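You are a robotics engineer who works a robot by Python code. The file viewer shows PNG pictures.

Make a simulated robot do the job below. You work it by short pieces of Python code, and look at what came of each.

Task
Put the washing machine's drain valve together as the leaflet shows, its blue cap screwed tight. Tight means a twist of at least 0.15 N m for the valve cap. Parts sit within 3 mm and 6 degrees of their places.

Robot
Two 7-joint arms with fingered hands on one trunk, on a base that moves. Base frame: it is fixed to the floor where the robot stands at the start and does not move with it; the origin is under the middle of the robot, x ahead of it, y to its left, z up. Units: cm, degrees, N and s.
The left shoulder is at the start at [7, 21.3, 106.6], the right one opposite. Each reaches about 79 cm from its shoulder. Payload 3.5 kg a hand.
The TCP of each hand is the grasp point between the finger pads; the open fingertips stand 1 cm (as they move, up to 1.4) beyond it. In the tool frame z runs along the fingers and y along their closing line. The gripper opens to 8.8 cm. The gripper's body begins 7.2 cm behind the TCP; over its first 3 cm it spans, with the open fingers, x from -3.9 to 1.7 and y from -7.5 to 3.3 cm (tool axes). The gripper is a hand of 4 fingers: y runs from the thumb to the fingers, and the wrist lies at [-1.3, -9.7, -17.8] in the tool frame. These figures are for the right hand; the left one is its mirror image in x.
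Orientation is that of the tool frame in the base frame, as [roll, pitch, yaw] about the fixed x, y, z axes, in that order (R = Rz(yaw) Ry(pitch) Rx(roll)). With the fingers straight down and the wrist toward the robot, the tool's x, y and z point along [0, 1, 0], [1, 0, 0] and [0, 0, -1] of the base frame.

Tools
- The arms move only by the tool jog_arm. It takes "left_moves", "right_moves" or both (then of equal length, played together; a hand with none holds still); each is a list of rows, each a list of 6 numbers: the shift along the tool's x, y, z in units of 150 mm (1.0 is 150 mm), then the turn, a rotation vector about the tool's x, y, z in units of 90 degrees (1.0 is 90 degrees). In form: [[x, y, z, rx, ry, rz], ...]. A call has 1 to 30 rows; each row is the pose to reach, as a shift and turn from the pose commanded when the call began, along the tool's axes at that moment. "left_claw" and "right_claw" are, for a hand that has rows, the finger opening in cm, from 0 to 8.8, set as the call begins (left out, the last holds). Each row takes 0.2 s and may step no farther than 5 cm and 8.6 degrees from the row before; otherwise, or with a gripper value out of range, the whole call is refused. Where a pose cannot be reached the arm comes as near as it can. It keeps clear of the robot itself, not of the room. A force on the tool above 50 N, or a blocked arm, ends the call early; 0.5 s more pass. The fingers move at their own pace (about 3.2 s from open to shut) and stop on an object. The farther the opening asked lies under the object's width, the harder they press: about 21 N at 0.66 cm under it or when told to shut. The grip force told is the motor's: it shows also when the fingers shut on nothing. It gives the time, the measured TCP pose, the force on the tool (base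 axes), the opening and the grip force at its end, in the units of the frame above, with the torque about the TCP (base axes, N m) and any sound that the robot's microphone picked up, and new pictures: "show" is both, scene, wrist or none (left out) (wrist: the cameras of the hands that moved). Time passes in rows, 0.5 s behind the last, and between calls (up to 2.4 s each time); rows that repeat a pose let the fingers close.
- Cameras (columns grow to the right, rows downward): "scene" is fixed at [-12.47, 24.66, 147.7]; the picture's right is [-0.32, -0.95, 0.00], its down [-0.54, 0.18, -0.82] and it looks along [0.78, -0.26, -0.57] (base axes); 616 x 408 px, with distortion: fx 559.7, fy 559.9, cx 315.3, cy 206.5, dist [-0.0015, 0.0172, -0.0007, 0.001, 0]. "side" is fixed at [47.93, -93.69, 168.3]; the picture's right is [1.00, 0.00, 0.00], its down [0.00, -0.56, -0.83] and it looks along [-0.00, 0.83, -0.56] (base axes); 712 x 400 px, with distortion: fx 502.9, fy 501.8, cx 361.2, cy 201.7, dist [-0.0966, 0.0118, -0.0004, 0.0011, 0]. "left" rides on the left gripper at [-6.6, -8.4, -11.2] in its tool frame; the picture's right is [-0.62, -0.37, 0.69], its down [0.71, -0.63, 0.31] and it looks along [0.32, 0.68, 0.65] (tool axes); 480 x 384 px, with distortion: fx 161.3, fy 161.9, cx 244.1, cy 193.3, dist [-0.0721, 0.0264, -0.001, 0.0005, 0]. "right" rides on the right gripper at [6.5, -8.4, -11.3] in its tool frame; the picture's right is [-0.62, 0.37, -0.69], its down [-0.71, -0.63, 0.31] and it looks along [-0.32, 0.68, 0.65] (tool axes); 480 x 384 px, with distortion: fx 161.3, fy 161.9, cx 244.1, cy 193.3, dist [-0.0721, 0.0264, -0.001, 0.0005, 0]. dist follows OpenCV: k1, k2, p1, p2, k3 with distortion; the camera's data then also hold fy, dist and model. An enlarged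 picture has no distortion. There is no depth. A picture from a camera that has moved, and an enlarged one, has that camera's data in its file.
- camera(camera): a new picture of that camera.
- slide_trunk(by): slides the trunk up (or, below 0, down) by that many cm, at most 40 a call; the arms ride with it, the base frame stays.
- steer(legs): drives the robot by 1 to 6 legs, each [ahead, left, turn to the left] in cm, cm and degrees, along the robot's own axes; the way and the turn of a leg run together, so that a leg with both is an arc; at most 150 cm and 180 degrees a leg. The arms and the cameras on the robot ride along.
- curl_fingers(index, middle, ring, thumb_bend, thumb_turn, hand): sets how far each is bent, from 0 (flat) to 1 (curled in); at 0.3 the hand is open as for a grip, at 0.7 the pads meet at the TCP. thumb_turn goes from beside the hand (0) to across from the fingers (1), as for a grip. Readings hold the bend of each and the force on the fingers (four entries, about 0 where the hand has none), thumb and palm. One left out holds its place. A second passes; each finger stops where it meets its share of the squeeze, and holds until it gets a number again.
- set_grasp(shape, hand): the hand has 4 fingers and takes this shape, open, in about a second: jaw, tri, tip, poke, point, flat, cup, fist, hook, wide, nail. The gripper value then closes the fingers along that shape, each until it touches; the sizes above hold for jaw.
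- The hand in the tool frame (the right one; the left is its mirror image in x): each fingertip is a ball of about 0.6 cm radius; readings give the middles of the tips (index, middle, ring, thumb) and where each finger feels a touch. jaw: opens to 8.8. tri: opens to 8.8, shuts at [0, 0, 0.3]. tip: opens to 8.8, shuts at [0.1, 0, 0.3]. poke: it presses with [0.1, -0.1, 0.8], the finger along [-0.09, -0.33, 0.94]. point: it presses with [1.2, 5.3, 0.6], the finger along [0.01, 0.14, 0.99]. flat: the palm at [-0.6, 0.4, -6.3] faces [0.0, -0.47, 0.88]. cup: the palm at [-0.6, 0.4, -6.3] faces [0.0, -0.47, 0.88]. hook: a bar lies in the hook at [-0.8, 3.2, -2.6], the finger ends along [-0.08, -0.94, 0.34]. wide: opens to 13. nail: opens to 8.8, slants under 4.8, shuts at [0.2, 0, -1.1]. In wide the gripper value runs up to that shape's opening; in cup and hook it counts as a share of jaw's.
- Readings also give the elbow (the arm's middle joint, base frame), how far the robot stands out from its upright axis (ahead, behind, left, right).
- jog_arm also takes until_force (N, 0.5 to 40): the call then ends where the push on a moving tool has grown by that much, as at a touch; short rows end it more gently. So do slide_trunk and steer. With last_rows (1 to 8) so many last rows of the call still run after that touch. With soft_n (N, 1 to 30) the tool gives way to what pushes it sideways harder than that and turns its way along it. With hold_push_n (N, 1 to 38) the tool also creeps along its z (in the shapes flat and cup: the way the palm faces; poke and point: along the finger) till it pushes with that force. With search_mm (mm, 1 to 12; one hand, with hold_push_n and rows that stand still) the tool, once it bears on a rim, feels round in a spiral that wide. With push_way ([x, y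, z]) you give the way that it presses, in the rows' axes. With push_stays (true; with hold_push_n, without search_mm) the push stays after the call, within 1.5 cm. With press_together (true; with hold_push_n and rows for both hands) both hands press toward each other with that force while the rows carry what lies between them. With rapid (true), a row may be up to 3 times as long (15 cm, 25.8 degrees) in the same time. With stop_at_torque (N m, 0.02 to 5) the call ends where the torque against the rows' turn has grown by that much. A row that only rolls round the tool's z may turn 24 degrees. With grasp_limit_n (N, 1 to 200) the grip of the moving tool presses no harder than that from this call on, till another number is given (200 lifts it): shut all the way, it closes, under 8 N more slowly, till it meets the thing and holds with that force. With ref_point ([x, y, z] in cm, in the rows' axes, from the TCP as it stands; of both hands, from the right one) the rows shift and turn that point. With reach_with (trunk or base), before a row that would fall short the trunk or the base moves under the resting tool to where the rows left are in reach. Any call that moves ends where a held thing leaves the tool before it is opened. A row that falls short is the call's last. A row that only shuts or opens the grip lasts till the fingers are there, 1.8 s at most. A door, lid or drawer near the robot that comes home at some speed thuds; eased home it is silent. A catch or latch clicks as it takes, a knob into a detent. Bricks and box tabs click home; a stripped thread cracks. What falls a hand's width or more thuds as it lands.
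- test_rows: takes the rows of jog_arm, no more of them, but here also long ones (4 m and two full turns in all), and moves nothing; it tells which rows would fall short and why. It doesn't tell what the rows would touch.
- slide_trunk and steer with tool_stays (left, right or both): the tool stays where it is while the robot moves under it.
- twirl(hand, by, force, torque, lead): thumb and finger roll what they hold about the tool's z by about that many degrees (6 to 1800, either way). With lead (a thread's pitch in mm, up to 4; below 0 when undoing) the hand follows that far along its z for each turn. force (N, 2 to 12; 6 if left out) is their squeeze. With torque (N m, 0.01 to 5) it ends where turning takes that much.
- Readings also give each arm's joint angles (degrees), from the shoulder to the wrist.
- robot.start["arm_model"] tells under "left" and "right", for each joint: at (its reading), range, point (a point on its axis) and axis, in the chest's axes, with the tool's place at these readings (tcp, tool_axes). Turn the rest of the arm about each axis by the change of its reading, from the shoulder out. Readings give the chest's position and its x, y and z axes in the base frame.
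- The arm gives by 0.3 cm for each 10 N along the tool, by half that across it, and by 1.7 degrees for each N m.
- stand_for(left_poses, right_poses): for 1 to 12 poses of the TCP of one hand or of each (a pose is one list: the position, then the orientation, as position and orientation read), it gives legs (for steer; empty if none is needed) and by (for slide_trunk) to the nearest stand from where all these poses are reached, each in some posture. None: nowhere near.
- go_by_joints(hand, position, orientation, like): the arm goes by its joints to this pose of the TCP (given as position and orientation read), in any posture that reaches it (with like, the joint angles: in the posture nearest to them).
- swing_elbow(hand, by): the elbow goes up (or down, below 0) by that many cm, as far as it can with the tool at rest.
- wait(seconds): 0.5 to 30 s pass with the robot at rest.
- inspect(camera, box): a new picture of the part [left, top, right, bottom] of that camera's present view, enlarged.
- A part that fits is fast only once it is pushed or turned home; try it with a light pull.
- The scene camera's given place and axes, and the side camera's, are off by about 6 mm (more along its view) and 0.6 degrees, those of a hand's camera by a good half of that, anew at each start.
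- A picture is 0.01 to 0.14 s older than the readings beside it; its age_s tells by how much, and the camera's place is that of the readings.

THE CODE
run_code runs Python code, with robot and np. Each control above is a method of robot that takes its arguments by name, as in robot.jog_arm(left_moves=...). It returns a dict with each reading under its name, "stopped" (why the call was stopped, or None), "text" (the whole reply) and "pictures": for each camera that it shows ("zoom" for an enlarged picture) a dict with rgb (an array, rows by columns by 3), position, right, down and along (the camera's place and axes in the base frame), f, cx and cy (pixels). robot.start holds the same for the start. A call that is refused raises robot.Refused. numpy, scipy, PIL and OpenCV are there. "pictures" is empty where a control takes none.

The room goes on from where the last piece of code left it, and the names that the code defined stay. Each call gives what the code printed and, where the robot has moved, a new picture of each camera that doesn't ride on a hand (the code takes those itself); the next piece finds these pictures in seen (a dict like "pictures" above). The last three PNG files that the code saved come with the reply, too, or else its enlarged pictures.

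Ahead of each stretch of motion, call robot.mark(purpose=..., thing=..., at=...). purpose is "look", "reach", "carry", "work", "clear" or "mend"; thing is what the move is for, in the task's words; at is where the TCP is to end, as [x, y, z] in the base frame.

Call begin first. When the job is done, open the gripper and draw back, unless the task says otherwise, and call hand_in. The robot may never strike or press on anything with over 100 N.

Request:
begin()

```text
The code runs in /workdir/runs/start0.
clock: 0.0
left_position: [48.94, 25.45, 115.68]
left_orientation: [-179.9, 0.0, 90.0]
left_wrist_force: [-0.3, 0.8, -0.1]
left_wrist_torque: [-0.01, 0.0, -0.01]
left_gripper_width: 8.76
left_grasp_force: 0.0
left_shape: jaw
left_bend: [0.3, 0.3, 0.3, 0.3, 0.97]
left_finger forces: [0.0, 0.0, 0.1, 0.1, 0.0, 0.1]
left_fingertips: [[-0.62, 4.93, 0.15], [0.94, 5.1, 0.3], [2.38, 5.03, 0.04], [-0.05, -4.94, 0.07]]
left_joint angles: [165.2, 35.5, 46.8, 93.3, 69.5, -29.0, -38.6]
left_elbow: [15.28, 36.68, 130.34]
right_position: [50.35, -24.76, 111.89]
right_orientation: [-179.9, 0.1, 90.0]
right_wrist_force: [-0.9, 0.2, 0.0]
right_wrist_torque: [-0.03, -0.03, -0.01]
right_gripper_width: 8.75
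right_grasp_force: 0.0
right_shape: jaw
right_bend: [0.3, 0.3, 0.3, 0.3, 0.97]
right_finger forces: [0.0, 0.0, 0.1, 0.0, 0.0, 0.0]
right_fingertips: [[0.47, 4.94, 0.15], [-0.88, 4.97, 0.29], [-2.33, 4.97, 0.03], [-0.01, -5.0, 0.11]]
right_joint angles: [169.9, -14.3, -30.3, 101.8, -37.5, -32.2, 9.6]
right_elbow: [14.62, -15.58, 134.77]
trunk travel left (down, up): [-62.9, 21.1]
robot x, y, heading: [-0.19, -0.01, -0.2]
stands out: [56.8, 26.5, 44.6, 31.3]
chest position: [0.14, 0.15, 106.57]
chest axes: [[1.0, 0.0, -0.0024], [0.0, 1.0, -0.0006], [0.0024, 0.0006, 1.0]]
at 0 s; pictures: scene, side
```

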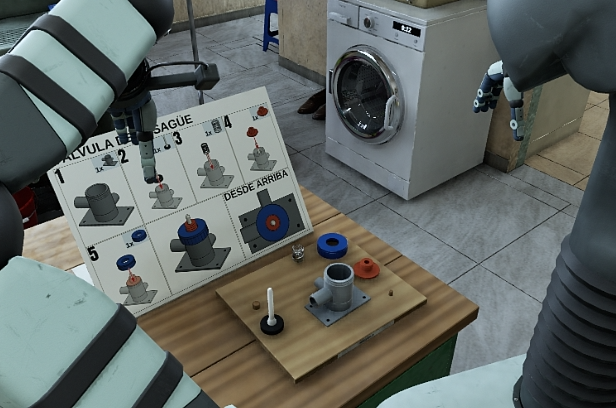

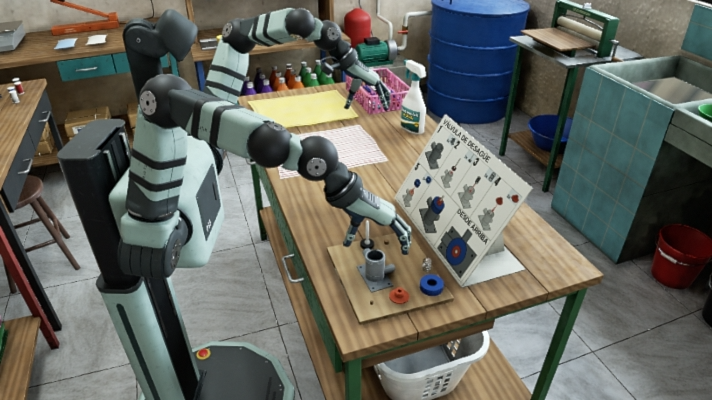

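```python
print(robot.start.keys())
print(robot.start['arm_model'])
r1=robot.inspect(camera='scene',box=[40,80,320,320])
r2=robot.inspect(camera='scene',box=[240,215,420,350])
r3=robot.inspect(camera='side',box=[330,215,460,325])
print(r1['text'])
print({k:(v if k!='rgb' else v.shape) for k,v in r1['pictures']['zoom'].items()})
```

```text
dict_keys(['stopped', 'text', 'clock', 'left_position', 'left_orientation', 'left_wrist_force', 'left_wrist_torque', 'left_gripper_width', 'left_grasp_force', 'left_shape', 'left_bend', 'left_finger forces', 'left_fingertips', 'left_joint angles', 'left_elbow', 'right_position', 'right_orientation', 'right_wrist_force', 'right_wrist_torque', 'right_gripper_width', 'right_grasp_force', 'right_shape', 'right_bend', 'right_finger forces', 'right_fingertips', 'right_joint angles', 'right_elbow', 'trunk travel left (down, up)', 'robot x, y, heading', 'stands out', 'chest position', 'chest axes', 'pictures', 'arm_model'])
{'left': {'at': [165.18, 35.49, 46.78, 93.33, 69.48, -29.03, -38.58], 'range': [[-66.0, 170.0], [-23.0, 147.0], [-147.0, 147.0], [2.0, 144.0], [-84.0, 84.0], [-115.0, 115.0], [-172.0, 172.0]], 'point': [[6.74, 14.48, 0.04], [6.74, 21.23, 0.04], [8.57, 26.36, 7.02], [15.06, 36.63, 23.98], [32.55, 24.33, 30.48], [38.56, 26.52, 27.11], [41.88, 26.52, 22.73]], 'axis': [[0.0, -1.0, -0.0006], [-0.9673, -0.0002, 0.2535], [-0.2064, -0.5801, -0.788], [0.6041, 0.5579, -0.569], [0.2508, 0.5446, 0.8003], [0.4966, -0.782, 0.3766], [-0.6048, -0.0006, 0.7963]], 'slides': [False, False, False, False, False, False, False], 'tcp': [48.31, 25.27, 9.36], 'tool_axes': [[0.0, 1.0, 0.0007], [1.0, 0.0, 0.0038], [0.0038, 0.0007, -1.0]]}, 'right': {'at': [169.9, -14.31, -30.35, 101.84, -37.48, -32.17, 9.57], 'range': [[-66.0, 170.0], [-23.0, 147.0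], [-147.0, 147.0], [2.0, 144.0], [-84.0, 84.0], [-115.0, 115.0], [-172.0, 172.0]], 'point': [[6.74, -14.6, 0.02], [6.74, -21.35, 0.02], [8.23, -19.17, 8.47], [14.21, -15.49, 28.11], [33.35, -26.82, 25.88], [40.07, -26.18, 23.3], [43.4, -26.18, 18.92]], 'axis': [[0.0, -1.0, -0.0006], [0.9849, 0.0001, -0.173], [0.1677, 0.2466, 0.9545], [0.4607, 0.8364, -0.297], [-0.3429, -0.1409, -0.9287], [0.1325, -0.9861, 0.1007], [0.6047, -0.0001, -0.7965]], 'slides': [False, False, False, False, False, False, False], 'tcp': [49.82, -24.92, 5.55], 'tool_axes': [[0.0, 1.0, -0.0001], [1.0, 0.0, 0.0036], [0.0036, -0.0001, -1.0]]}}
1.71 times; it has an f, cx and cy of its own
{'position': array([-12.47,  24.66, 147.7 ]), 'right': array([-0.32  , -0.9474,  0.    ]), 'down': array([-0.5373,  0.1815, -0.8236]), 'along': array([ 0.7803, -0.2635, -0.5671]), 'f': 957.4, 'cx': 539.5, 'cy': 216.2, 'age_s': 0.047, 'rgb': (411, 616, 3)}
at 0 s; pictures: 002_zoom.png, 003_zoom.png, 004_zoom.png
```

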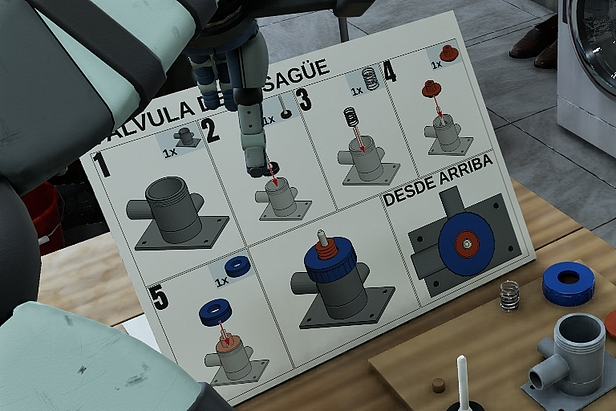

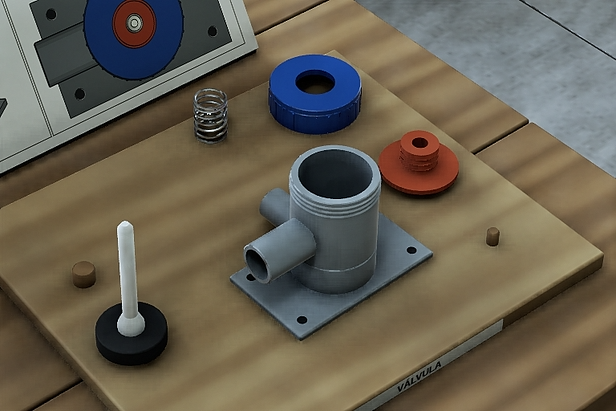

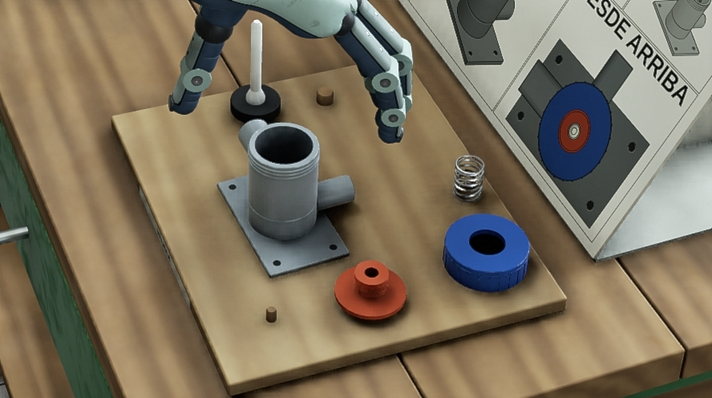

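```python
r1=robot.inspect(camera='scene',box=[115,105,225,220])
r2=robot.inspect(camera='scene',box=[190,95,300,200])
r3=robot.inspect(camera='scene',box=[95,200,245,315])
```

```text
at 0 s; pictures: 005_zoom.png, 006_zoom.png, 007_zoom.png
```

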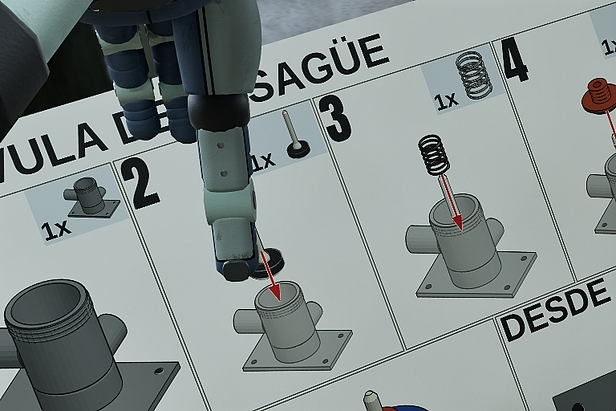

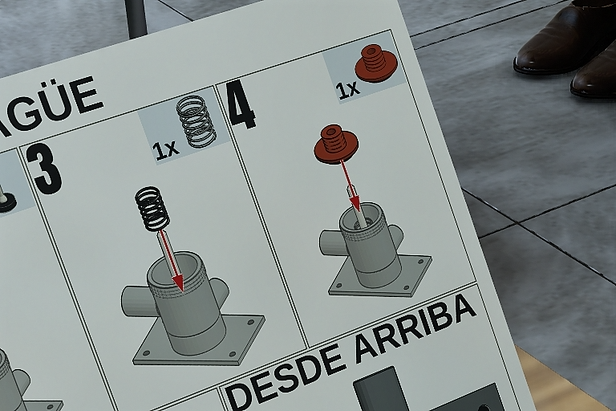

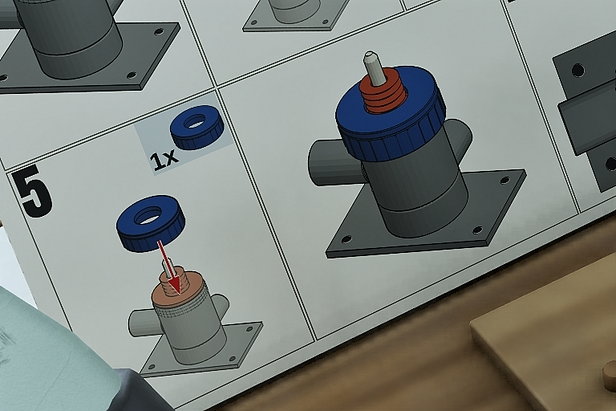

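```python
from PIL import Image
import cv2
def save(p,name,scale=1):
    im=Image.fromarray(p['rgb'] if isinstance(p,dict) else p)
    if scale!=1: im=im.resize((int(im.width*scale),int(im.height*scale)),Image.LANCZOS)
    im.save(name)
r1=robot.inspect(camera='side',box=[385,110,545,285])
save(r1['pictures']['zoom'],'a.png',1.5)
r=robot.camera(camera='right'); save(r['pictures']['right'],'b.png',2)
print({k:(v if k!='rgb' else v.shape) for k,v in r['pictures']['right'].items()})
r=robot.camera(camera='left'); save(r['pictures']['left'],'c.png',2)
```

```text
{'position': array([ 41.97, -18.25, 123.22]), 'right': array([ 0.3694, -0.6197,  0.6926]), 'down': array([-0.6299, -0.7148, -0.3037]), 'along': array([ 0.6833, -0.3241, -0.6544]), 'f': 161.3, 'cx': 244.1, 'cy': 193.3, 'fy': 161.9, 'dist': array([-0.0721,  0.0264, -0.001 ,  0.0005,  0.    ]), 'model': 'radial', 'age_s': 0.053, 'rgb': (384, 480, 3)}
at 0 s; pictures: a.png, b.png, c.png
```

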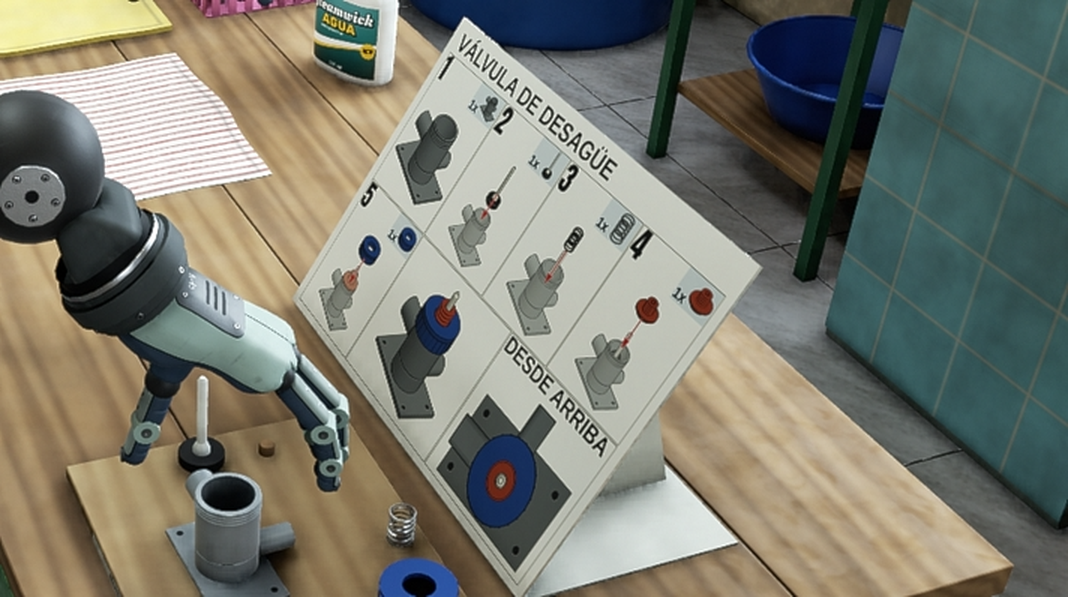

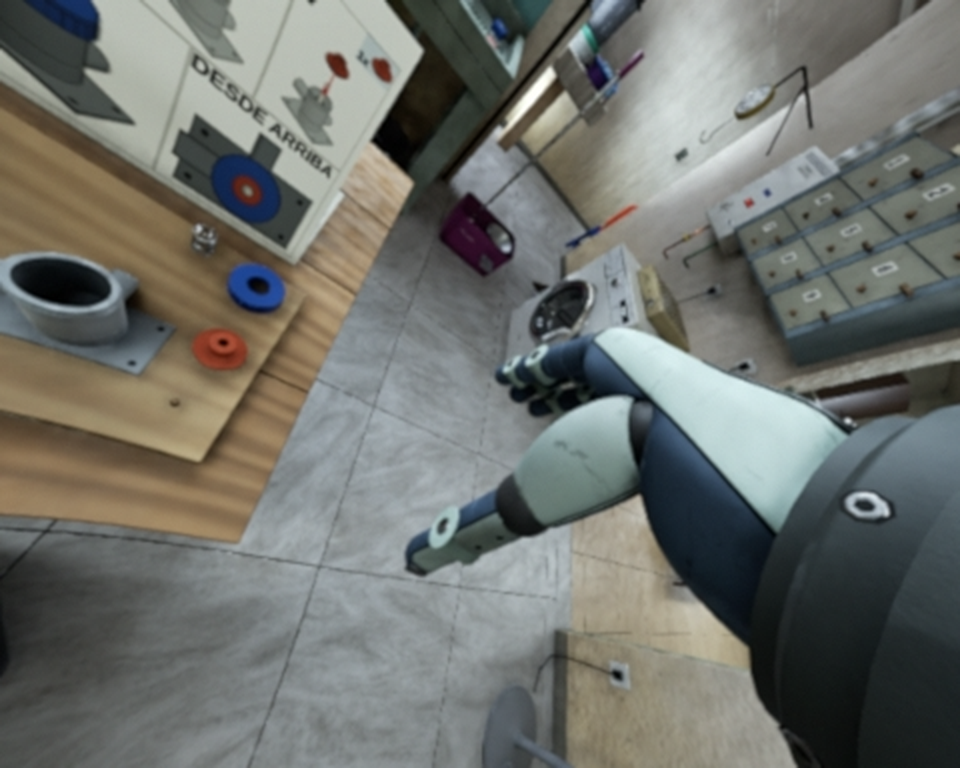

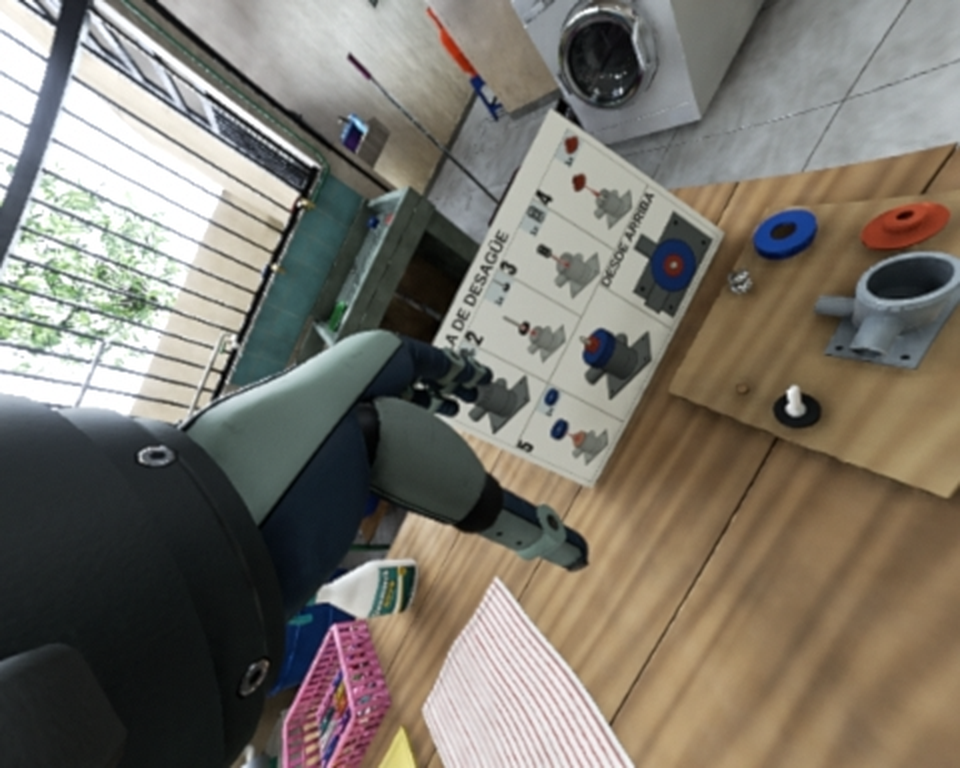

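```python
from scipy.spatial.transform import Rotation as Rot
from scipy.optimize import least_squares
from PIL import ImageDraw
def zoom(cam,box):
    p=robot.inspect(camera=cam,box=list(box))['pictures']['zoom']; p['cam']=cam; return p
def zc(cam,u,v,mag=6):
    W,H={'scene':(616,408),'side':(712,400),'left':(480,384),'right':(480,384)}[cam]
    w,h=W/mag,H/mag
    return zoom(cam,[int(round(u-w/2)),int(round(v-h/2)),int(round(u+w/2)),int(round(v+h/2))])
def info(p): return {k:(v if k!='rgb' else v.shape) for k,v in p.items()}
def grid(p,name,scale=2,step=50,crop=None):
    rgb=p['rgb']
    x0,y0=0,0
    if crop: x0,y0,x1,y1=crop; rgb=rgb[y0:y1,x0:x1]
    im=Image.fromarray(rgb); im=im.resize((int(im.width*scale),int(im.height*scale)),Image.LANCZOS)
    d=ImageDraw.Draw(im)
    for x in range((x0//step+1)*step,x0+rgb.shape[1],step):
        X=(x-x0+.5)*scale; d.line([X,0,X,8],fill='yellow'); d.text((X+2,8),str(x),fill='yellow')
    for y in range((y0//step+1)*step,y0+rgb.shape[0],step):
        Y=(y-y0+.5)*scale; d.line([0,Y,8,Y],fill='yellow'); d.text((10,Y-5),str(y),fill='yellow')
    im.save(name)
Z={}
Z['sc_body']=zc('scene',336,292,6)
Z['sc_plug']=zc('scene',272,311,6)
Z['sc_parts']=zc('scene',335,255,6)
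Z['sd_body']=zc('side',378,265,6)
Z['sd_parts']=zc('side',415,282,6)
for k in Z: print(k,info(Z[k]))
grid(Z['sc_body'],'a.png');grid(Z['sc_plug'],'b.png');grid(Z['sc_parts'],'c.png')
```

```text
sc_body {'position': array([-12.47,  24.66, 147.7 ]), 'right': array([-0.32  , -0.9474,  0.    ]), 'down': array([-0.5373,  0.1815, -0.8236]), 'along': array([ 0.7803, -0.2635, -0.5671]), 'f': 3378.8, 'cx': 183.3, 'cy': -310.8, 'age_s': 0.047, 'rgb': (411, 616, 3), 'cam': 'scene'}
sc_plug {'position': array([-12.47,  24.66, 147.7 ]), 'right': array([-0.32  , -0.9474,  0.    ]), 'down': array([-0.5373,  0.1815, -0.8236]), 'along': array([ 0.7803, -0.2635, -0.5671]), 'f': 3376.0, 'cx': 569.5, 'cy': -425.2, 'age_s': 0.047, 'rgb': (411, 616, 3), 'cam': 'scene'}
sc_parts {'position': array([-12.47,  24.66, 147.7 ]), 'right': array([-0.32  , -0.9474,  0.    ]), 'down': array([-0.5373,  0.1815, -0.8236]), 'along': array([ 0.7803, -0.2635, -0.5671]), 'f': 3378.8, 'cx': 189.3, 'cy': -87.5, 'age_s': 0.047, 'rgb': (411, 616, 3), 'cam': 'scene'}
sd_body {'position': array([ 47.93, -93.69, 168.3 ]), 'right': array([1.    , 0.0048, 0.    ]), 'down': array([ 0.0027, -0.5645, -0.8254]), 'along': array([-0.004 ,  0.8254, -0.5645]), 'f': 3000.2, 'cx': 255.0, 'cy': -181.4, 'age_s': 0.025, 'rgb': (398, 712, 3), 'cam': 'side'}
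sd_parts {'position': array([ 47.93, -93.69, 168.3 ]), 'right': array([1.    , 0.0048, 0.    ]), 'down': array([ 0.0027, -0.5645, -0.8254]), 'along': array([-0.004 ,  0.8254, -0.5645]), 'f': 2972.8, 'cx': 35.0, 'cy': -280.5, 'age_s': 0.025, 'rgb': (398, 712, 3), 'cam': 'side'}
at 0 s; pictures: a.png, b.png, c.png
```

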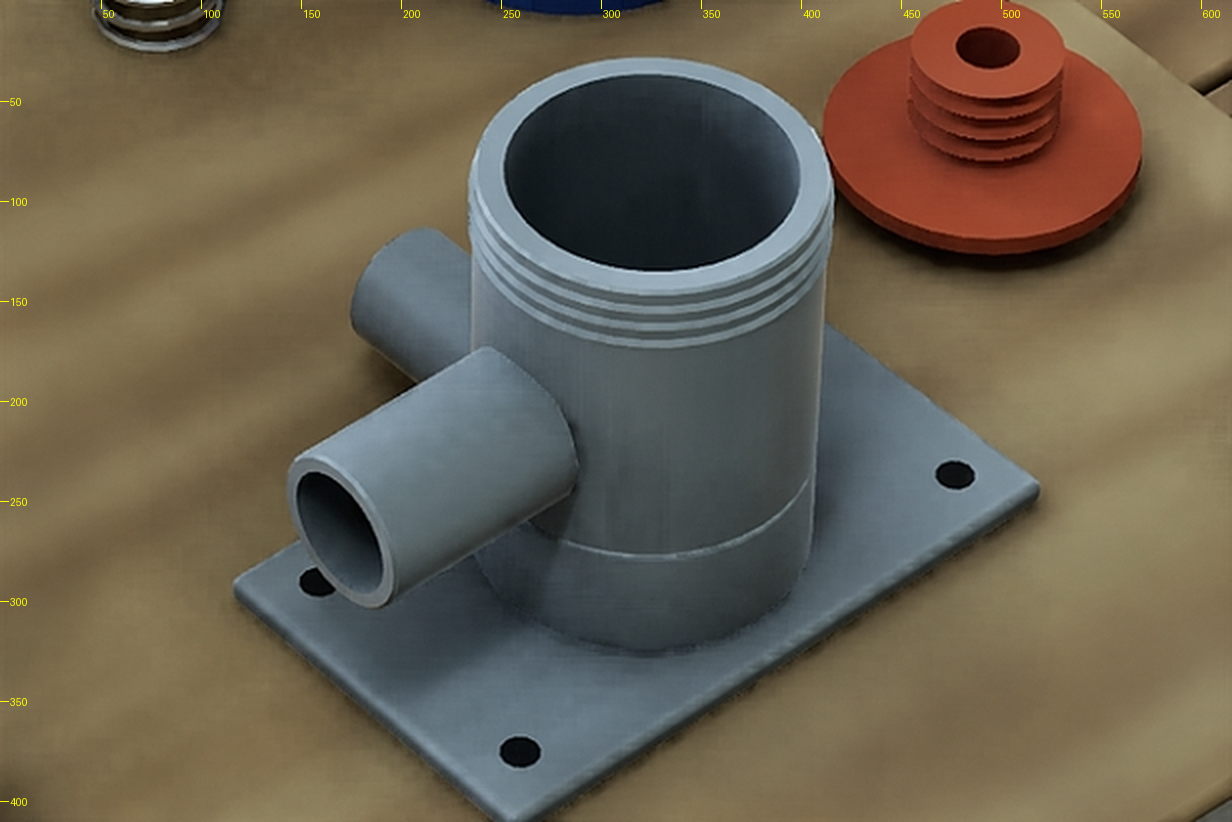

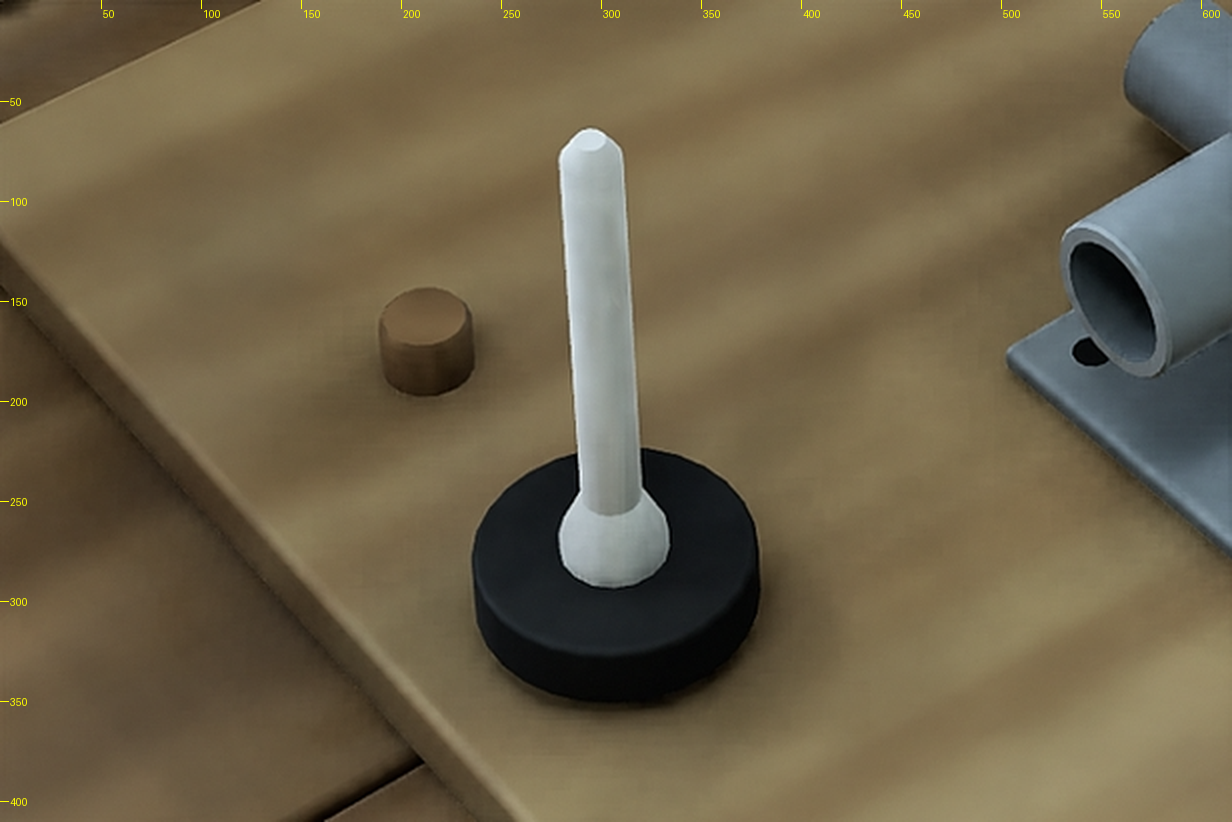

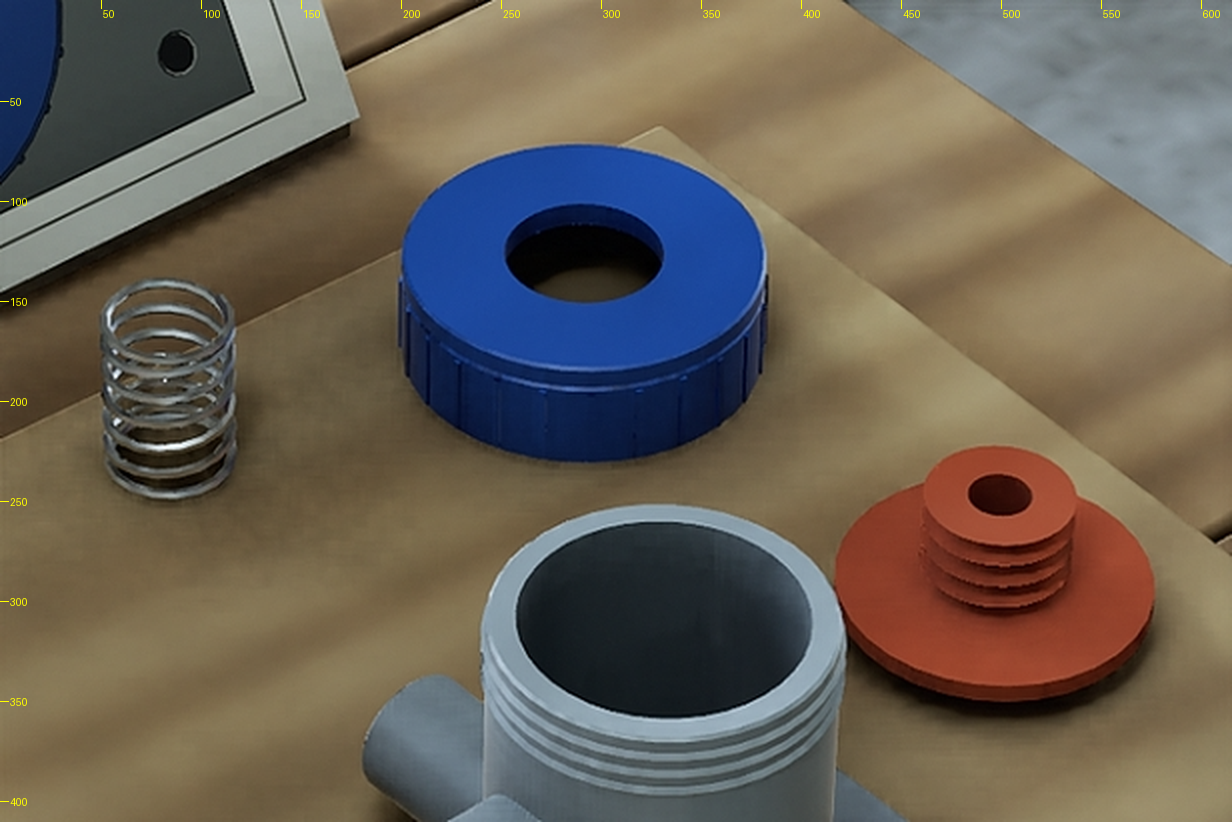

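```python
Z['sd_plug']=zc('side',375,245,6)
grid(Z['sd_body'],'a.png');grid(Z['sd_parts'],'b.png');grid(Z['sd_plug'],'c.png')
```

```text
at 0 s; pictures: a.png, b.png, c.png
```

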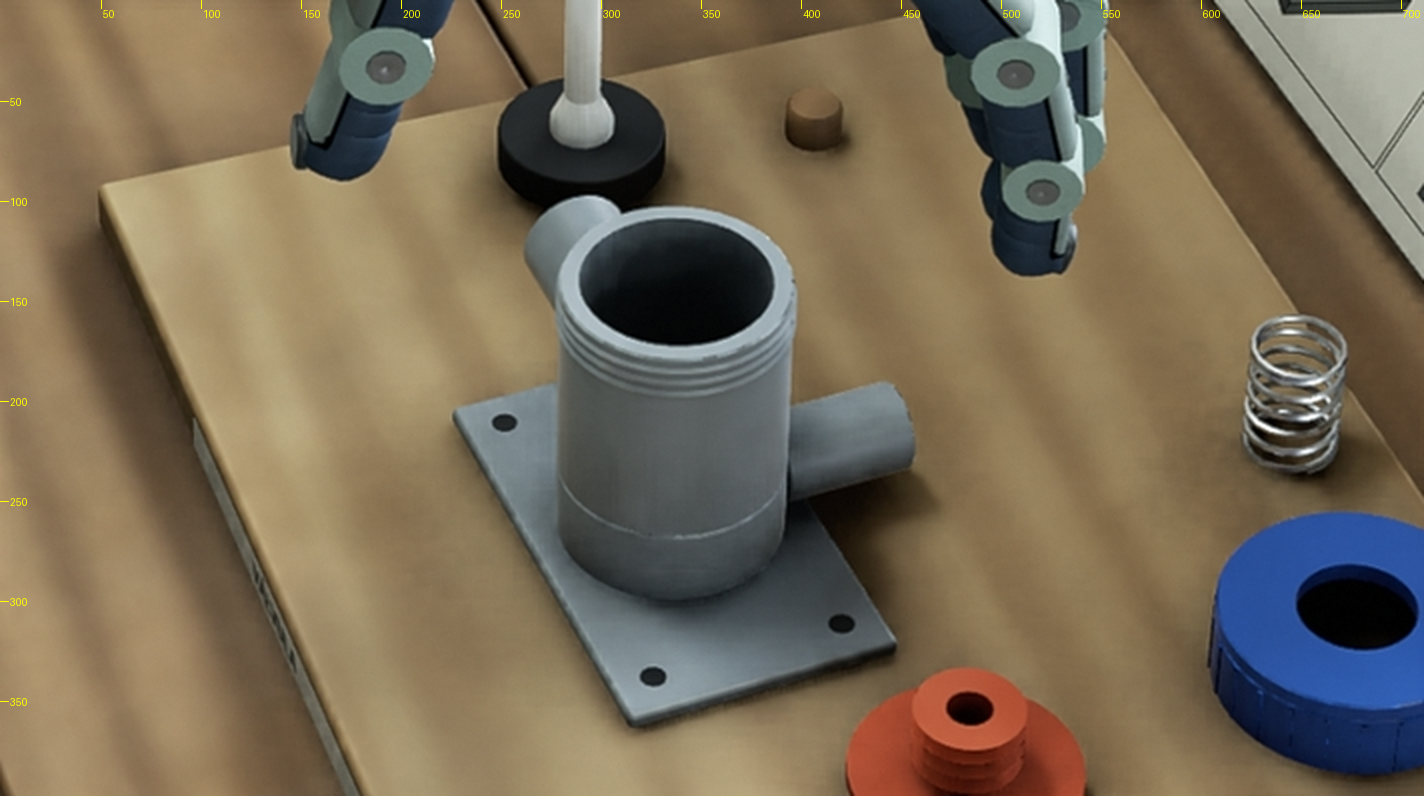

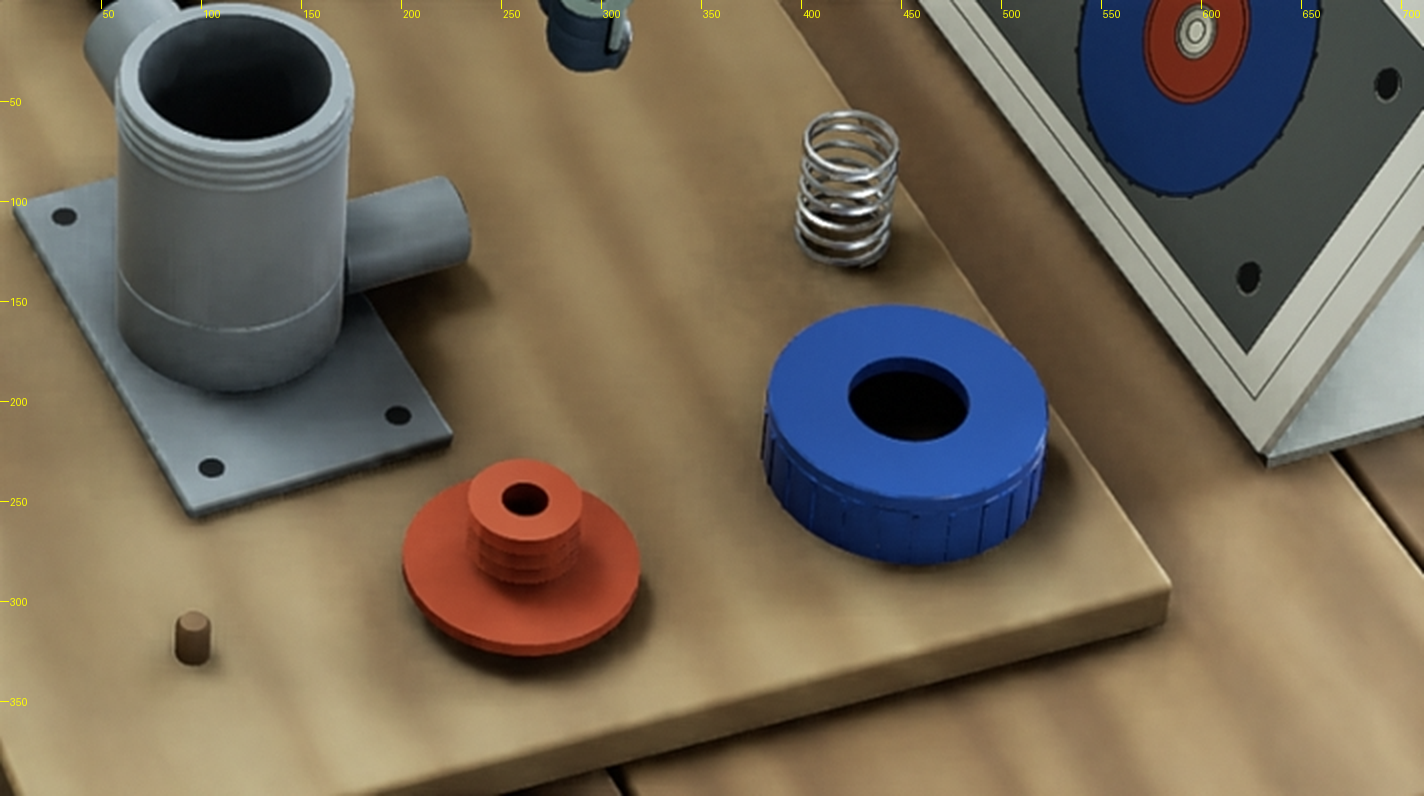

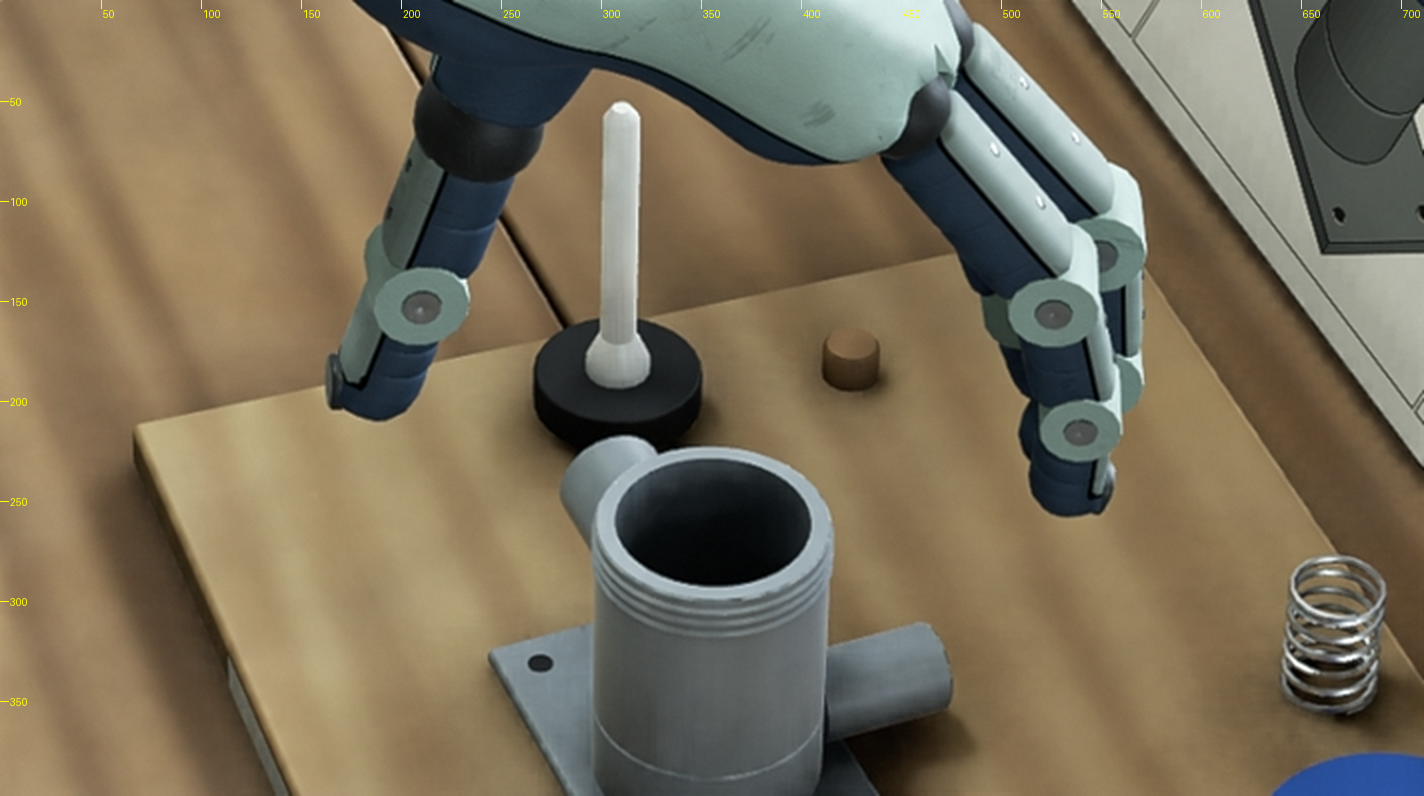

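```python
def ray(p,u,v):
    if 'dist' in p:
        K=np.array([[p['f'],0,p['cx']],[0,p.get('fy',p['f']),p['cy']],[0,0,1]])
        x,y=cv2.undistortPointsIter(np.array([[[u,v]]],float),K,np.array(p['dist'],float),None,None,(3,100,1e-9))[0,0]
    else: x,y=(u-p['cx'])/p['f'],(v-p['cy'])/p['f']
    d=p['right']*x+p['down']*y+p['along']
    return np.array(p['position'],float),d/np.linalg.norm(d)
def proj(p,P):
    P=np.atleast_2d(P)-p['position']
    x,y,z=P@p['right'],P@p['down'],P@p['along']
    x=x/z;y=y/z
    if 'dist' in p:
        k1,k2,p1,p2,k3=p['dist'];r2=x*x+y*y;k=1+k1*r2+k2*r2*r2+k3*r2**3
        x,y=x*k+2*p1*x*y+p2*(r2+2*x*x),y*k+p1*(r2+2*y*y)+2*p2*x*y
    return np.stack([x*p['f']+p['cx'],y*p.get('fy',p['f'])+p['cy']],1)
def tri(*rays):
    A=np.zeros((3,3));b=np.zeros(3)
    for o,d in rays:
        M=np.eye(3)-np.outer(d,d);A+=M;b+=M@o
    P=np.linalg.solve(A,b)
    return P,[round(float(np.linalg.norm(np.cross(P-o,d))),2) for o,d in rays]
np.set_printoptions(precision=2,suppress=True,linewidth=160)
pts={'body_top':(('sc_body',652,172),('sd_body',677,282)),
'stem_top':(('sc_plug',590,140),('sd_plug',621,108)),
'disc_top':(('sc_plug',615,551),('sd_plug',618,372)),
'red_top':(('sc_parts',1000,495),('sd_parts',525,499)),
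'cap_top':(('sc_parts',584,253),('sd_parts',909,399)),
'spring_top':(('sc_parts',167,323),('sd_parts',852,145)),
'hole1':(('sc_body',520,752),('sd_body',505,423)),
'hole2':(('sc_body',955,475),('sd_body',653,677)),
'peg':(('sc_plug',426,316),('sd_plug',852,343)),
'corner':(('sc_parts',661,127),('sd_parts',1170,585))}
for k,o in pts.items():
    print(k,*tri(*[ray(Z[n],u/2-.5,v/2-.5) for n,u,v in o]))
S=robot.start
def pose(r,h): return np.array(r[h+'_position'],float),Rot.from_euler('xyz',r[h+'_orientation'],degrees=True)
def tips(r,h):
    p,R=pose(r,h); return p+R.apply(np.array(r[h+'_fingertips']))
print(tips(S,'left'),tips(S,'right'))
Z['sc_L']=zc('scene',137,157,6);Z['sc_R']=zc('scene',500,112,6);Z['sd_L']=zc('side',368,95,6)
def overlay(p,P,name,rad=0.6,scale=2):
    im=Image.fromarray(p['rgb']); im=im.resize((im.width*scale,im.height*scale),Image.LANCZOS); d=ImageDraw.Draw(im)
    for q in np.atleast_2d(P):
        u,v=(proj(p,q)[0]+.5)*scale; r=rad*p['f']/((q-p['position'])@p['along'])*scale
        d.ellipse([u-r,v-r,u+r,v+r],outline='yellow'); d.point([u,v],fill='red')
    im.save(name)
overlay(Z['sc_L'],tips(S,'left'),'a.png');overlay(Z['sc_R'],tips(S,'right'),'b.png');overlay(Z['sd_L'],tips(S,'left'),'c.png')
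print((proj(Z['sd_plug'],tips(S,'right'))+.5)*2)
```

```text
body_top [50.67 -0.46 88.47] [0.26, 0.26]
stem_top [48.83 11.37 90.11] [0.29, 0.29]
disc_top [48.84 11.36 82.8 ] [0.24, 0.24]
red_top [56.38 -7.97 83.97] [0.23, 0.23]
cap_top [64.45 -4.47 83.35] [0.26, 0.26]
spring_top [63.93  2.41 84.16] [0.28, 0.28]
hole1 [47.18  2.54 82.01] [0.21, 0.21]
hole2 [50.24 -5.   81.91] [0.2, 0.2]
peg [54.12 12.63 82.59] [0.28, 0.28]
corner [69.53 -7.71 81.35] [0.25, 0.25]
[[ 53.87  24.83 115.52]
 [ 54.04  26.39 115.37]
 [ 53.97  27.83 115.63]
 [ 44.    25.4  115.62]] [[ 55.29 -24.29 111.73]
 [ 55.32 -25.64 111.59]
 [ 55.32 -27.09 111.86]
 [ 45.35 -24.77 111.79]]
[[1066.8   385.62]
 [1074.51  451.47]
 [1082.22  502.12]
 [ 394.6   401.15]]
at 0 s; pictures: a.png, b.png, c.png
```

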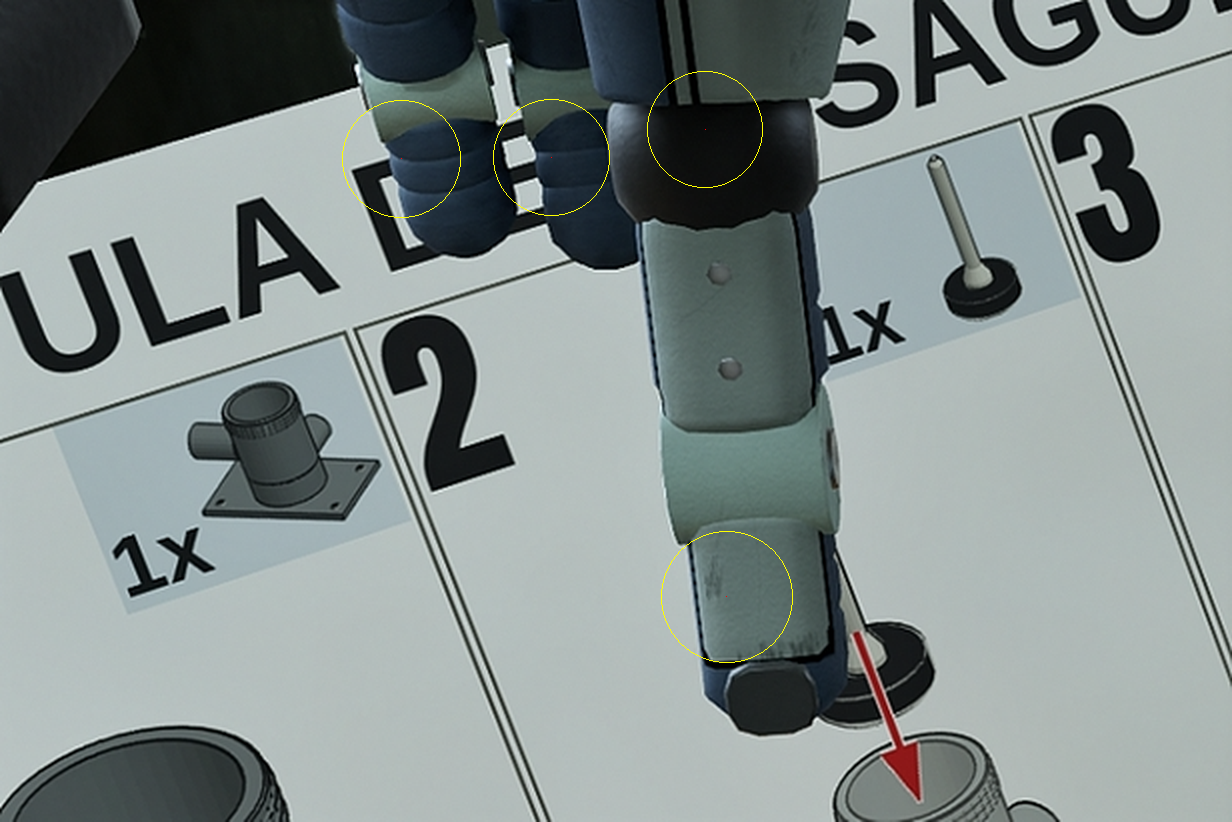

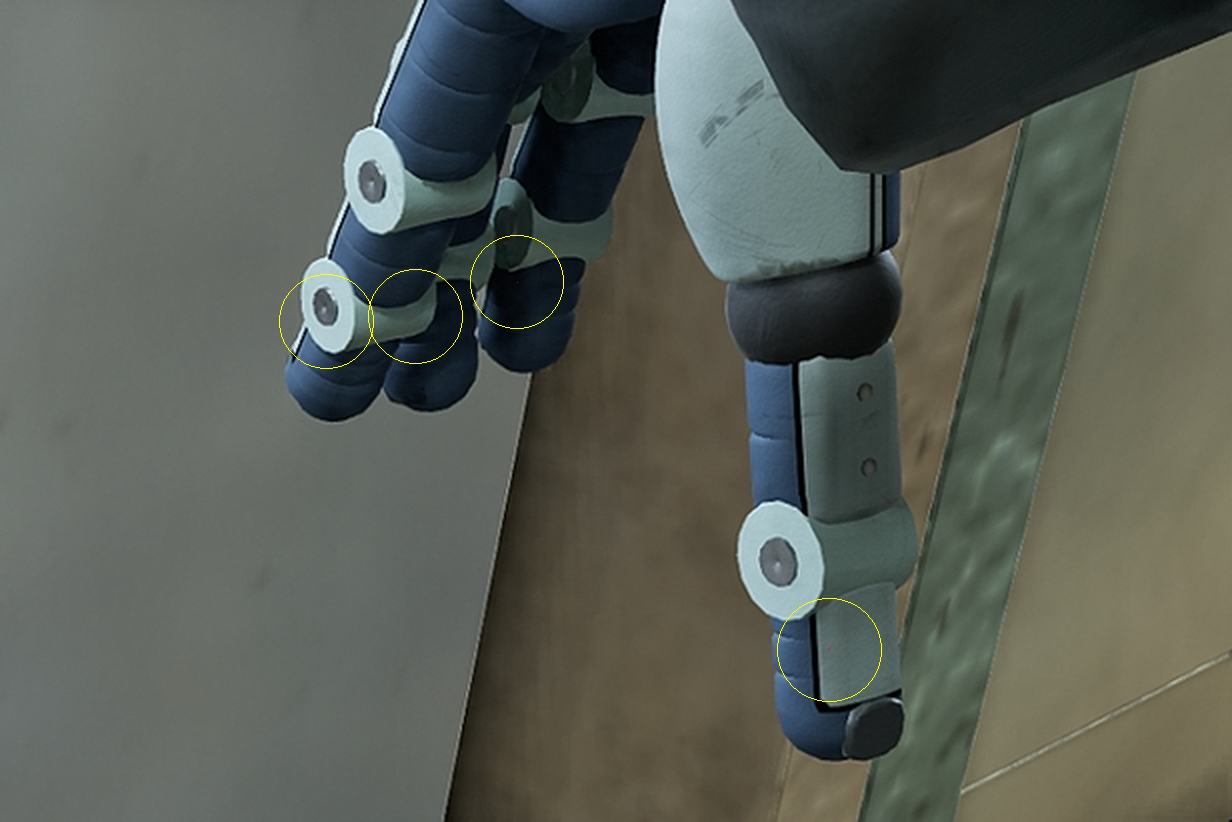

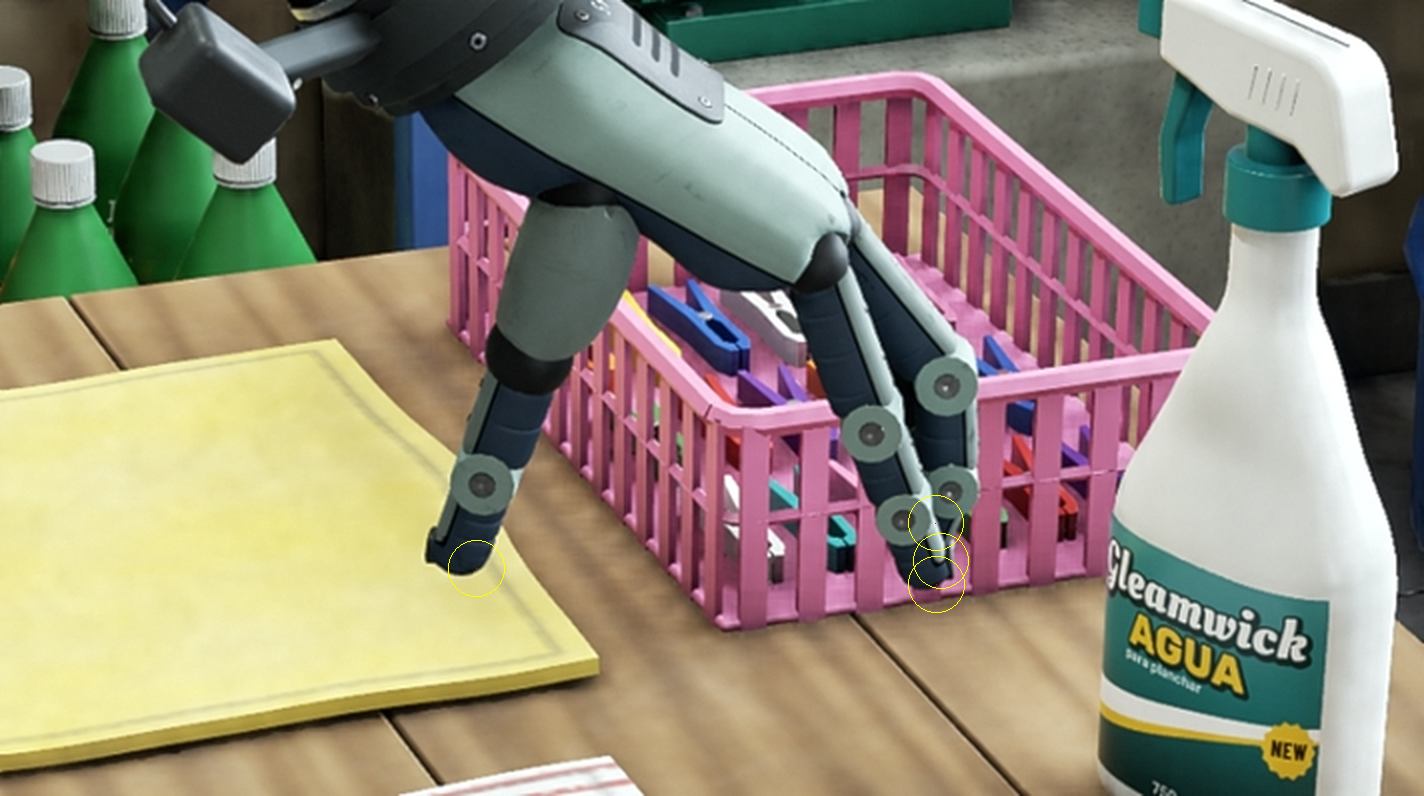

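```python
Z['sc_b1']=zc('scene',297,372,6);Z['sc_b2']=zc('scene',435,305,6);Z['sc_b3']=zc('scene',225,295,6)
Z['sd_b1']=zc('side',365,335,6);Z['sc_l1']=zc('scene',262,92,6);Z['sd_l1']=zc('side',520,190,6)
def mosaic(ps,name,cols=2,scale=1):
    W=max(p['rgb'].shape[1] for p in ps);H=max(p['rgb'].shape[0] for p in ps)
    rows=(len(ps)+cols-1)//cols
    M=np.zeros((H*rows,W*cols,3),np.uint8)
    for i,p in enumerate(ps):
        a=p['rgb'];M[(i//cols)*H:(i//cols)*H+a.shape[0],(i%cols)*W:(i%cols)*W+a.shape[1]]=a
    save(M,name,scale);return W,H
print(mosaic([Z[k] for k in ['sc_b1','sc_b2','sc_b3','sc_l1']],'a.png'))
print(mosaic([Z[k] for k in ['sd_b1','sd_l1']],'b.png'))
Z['L0']=zoom('left',[350,90,480,220]);Z['R0']=zoom('right',[0,100,160,240])
print(mosaic([Z[k] for k in ['L0','R0']],'c.png',scale=1.5),info(Z['L0']),info(Z['R0']))
```

```text
(616, 411)
(712, 398)
(480, 384) {'position': array([ 40.34,  18.75, 126.95]), 'right': array([-0.37, -0.62, -0.69]), 'down': array([-0.63,  0.71, -0.3 ]), 'along': array([ 0.68,  0.33, -0.65]), 'f': 457.0, 'cx': -236.1, 'cy': 304.2, 'age_s': 0.024, 'rgb': (384, 480, 3), 'cam': 'left'} {'position': array([ 41.97, -18.25, 123.22]), 'right': array([ 0.37, -0.62,  0.69]), 'down': array([-0.63, -0.71, -0.3 ]), 'along': array([ 0.68, -0.32, -0.65]), 'f': 422.4, 'cx': 661.6, 'cy': 255.1, 'age_s': 0.053, 'rgb': (384, 480, 3), 'cam': 'right'}
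at 0 s; pictures: a.png, b.png, c.png
```

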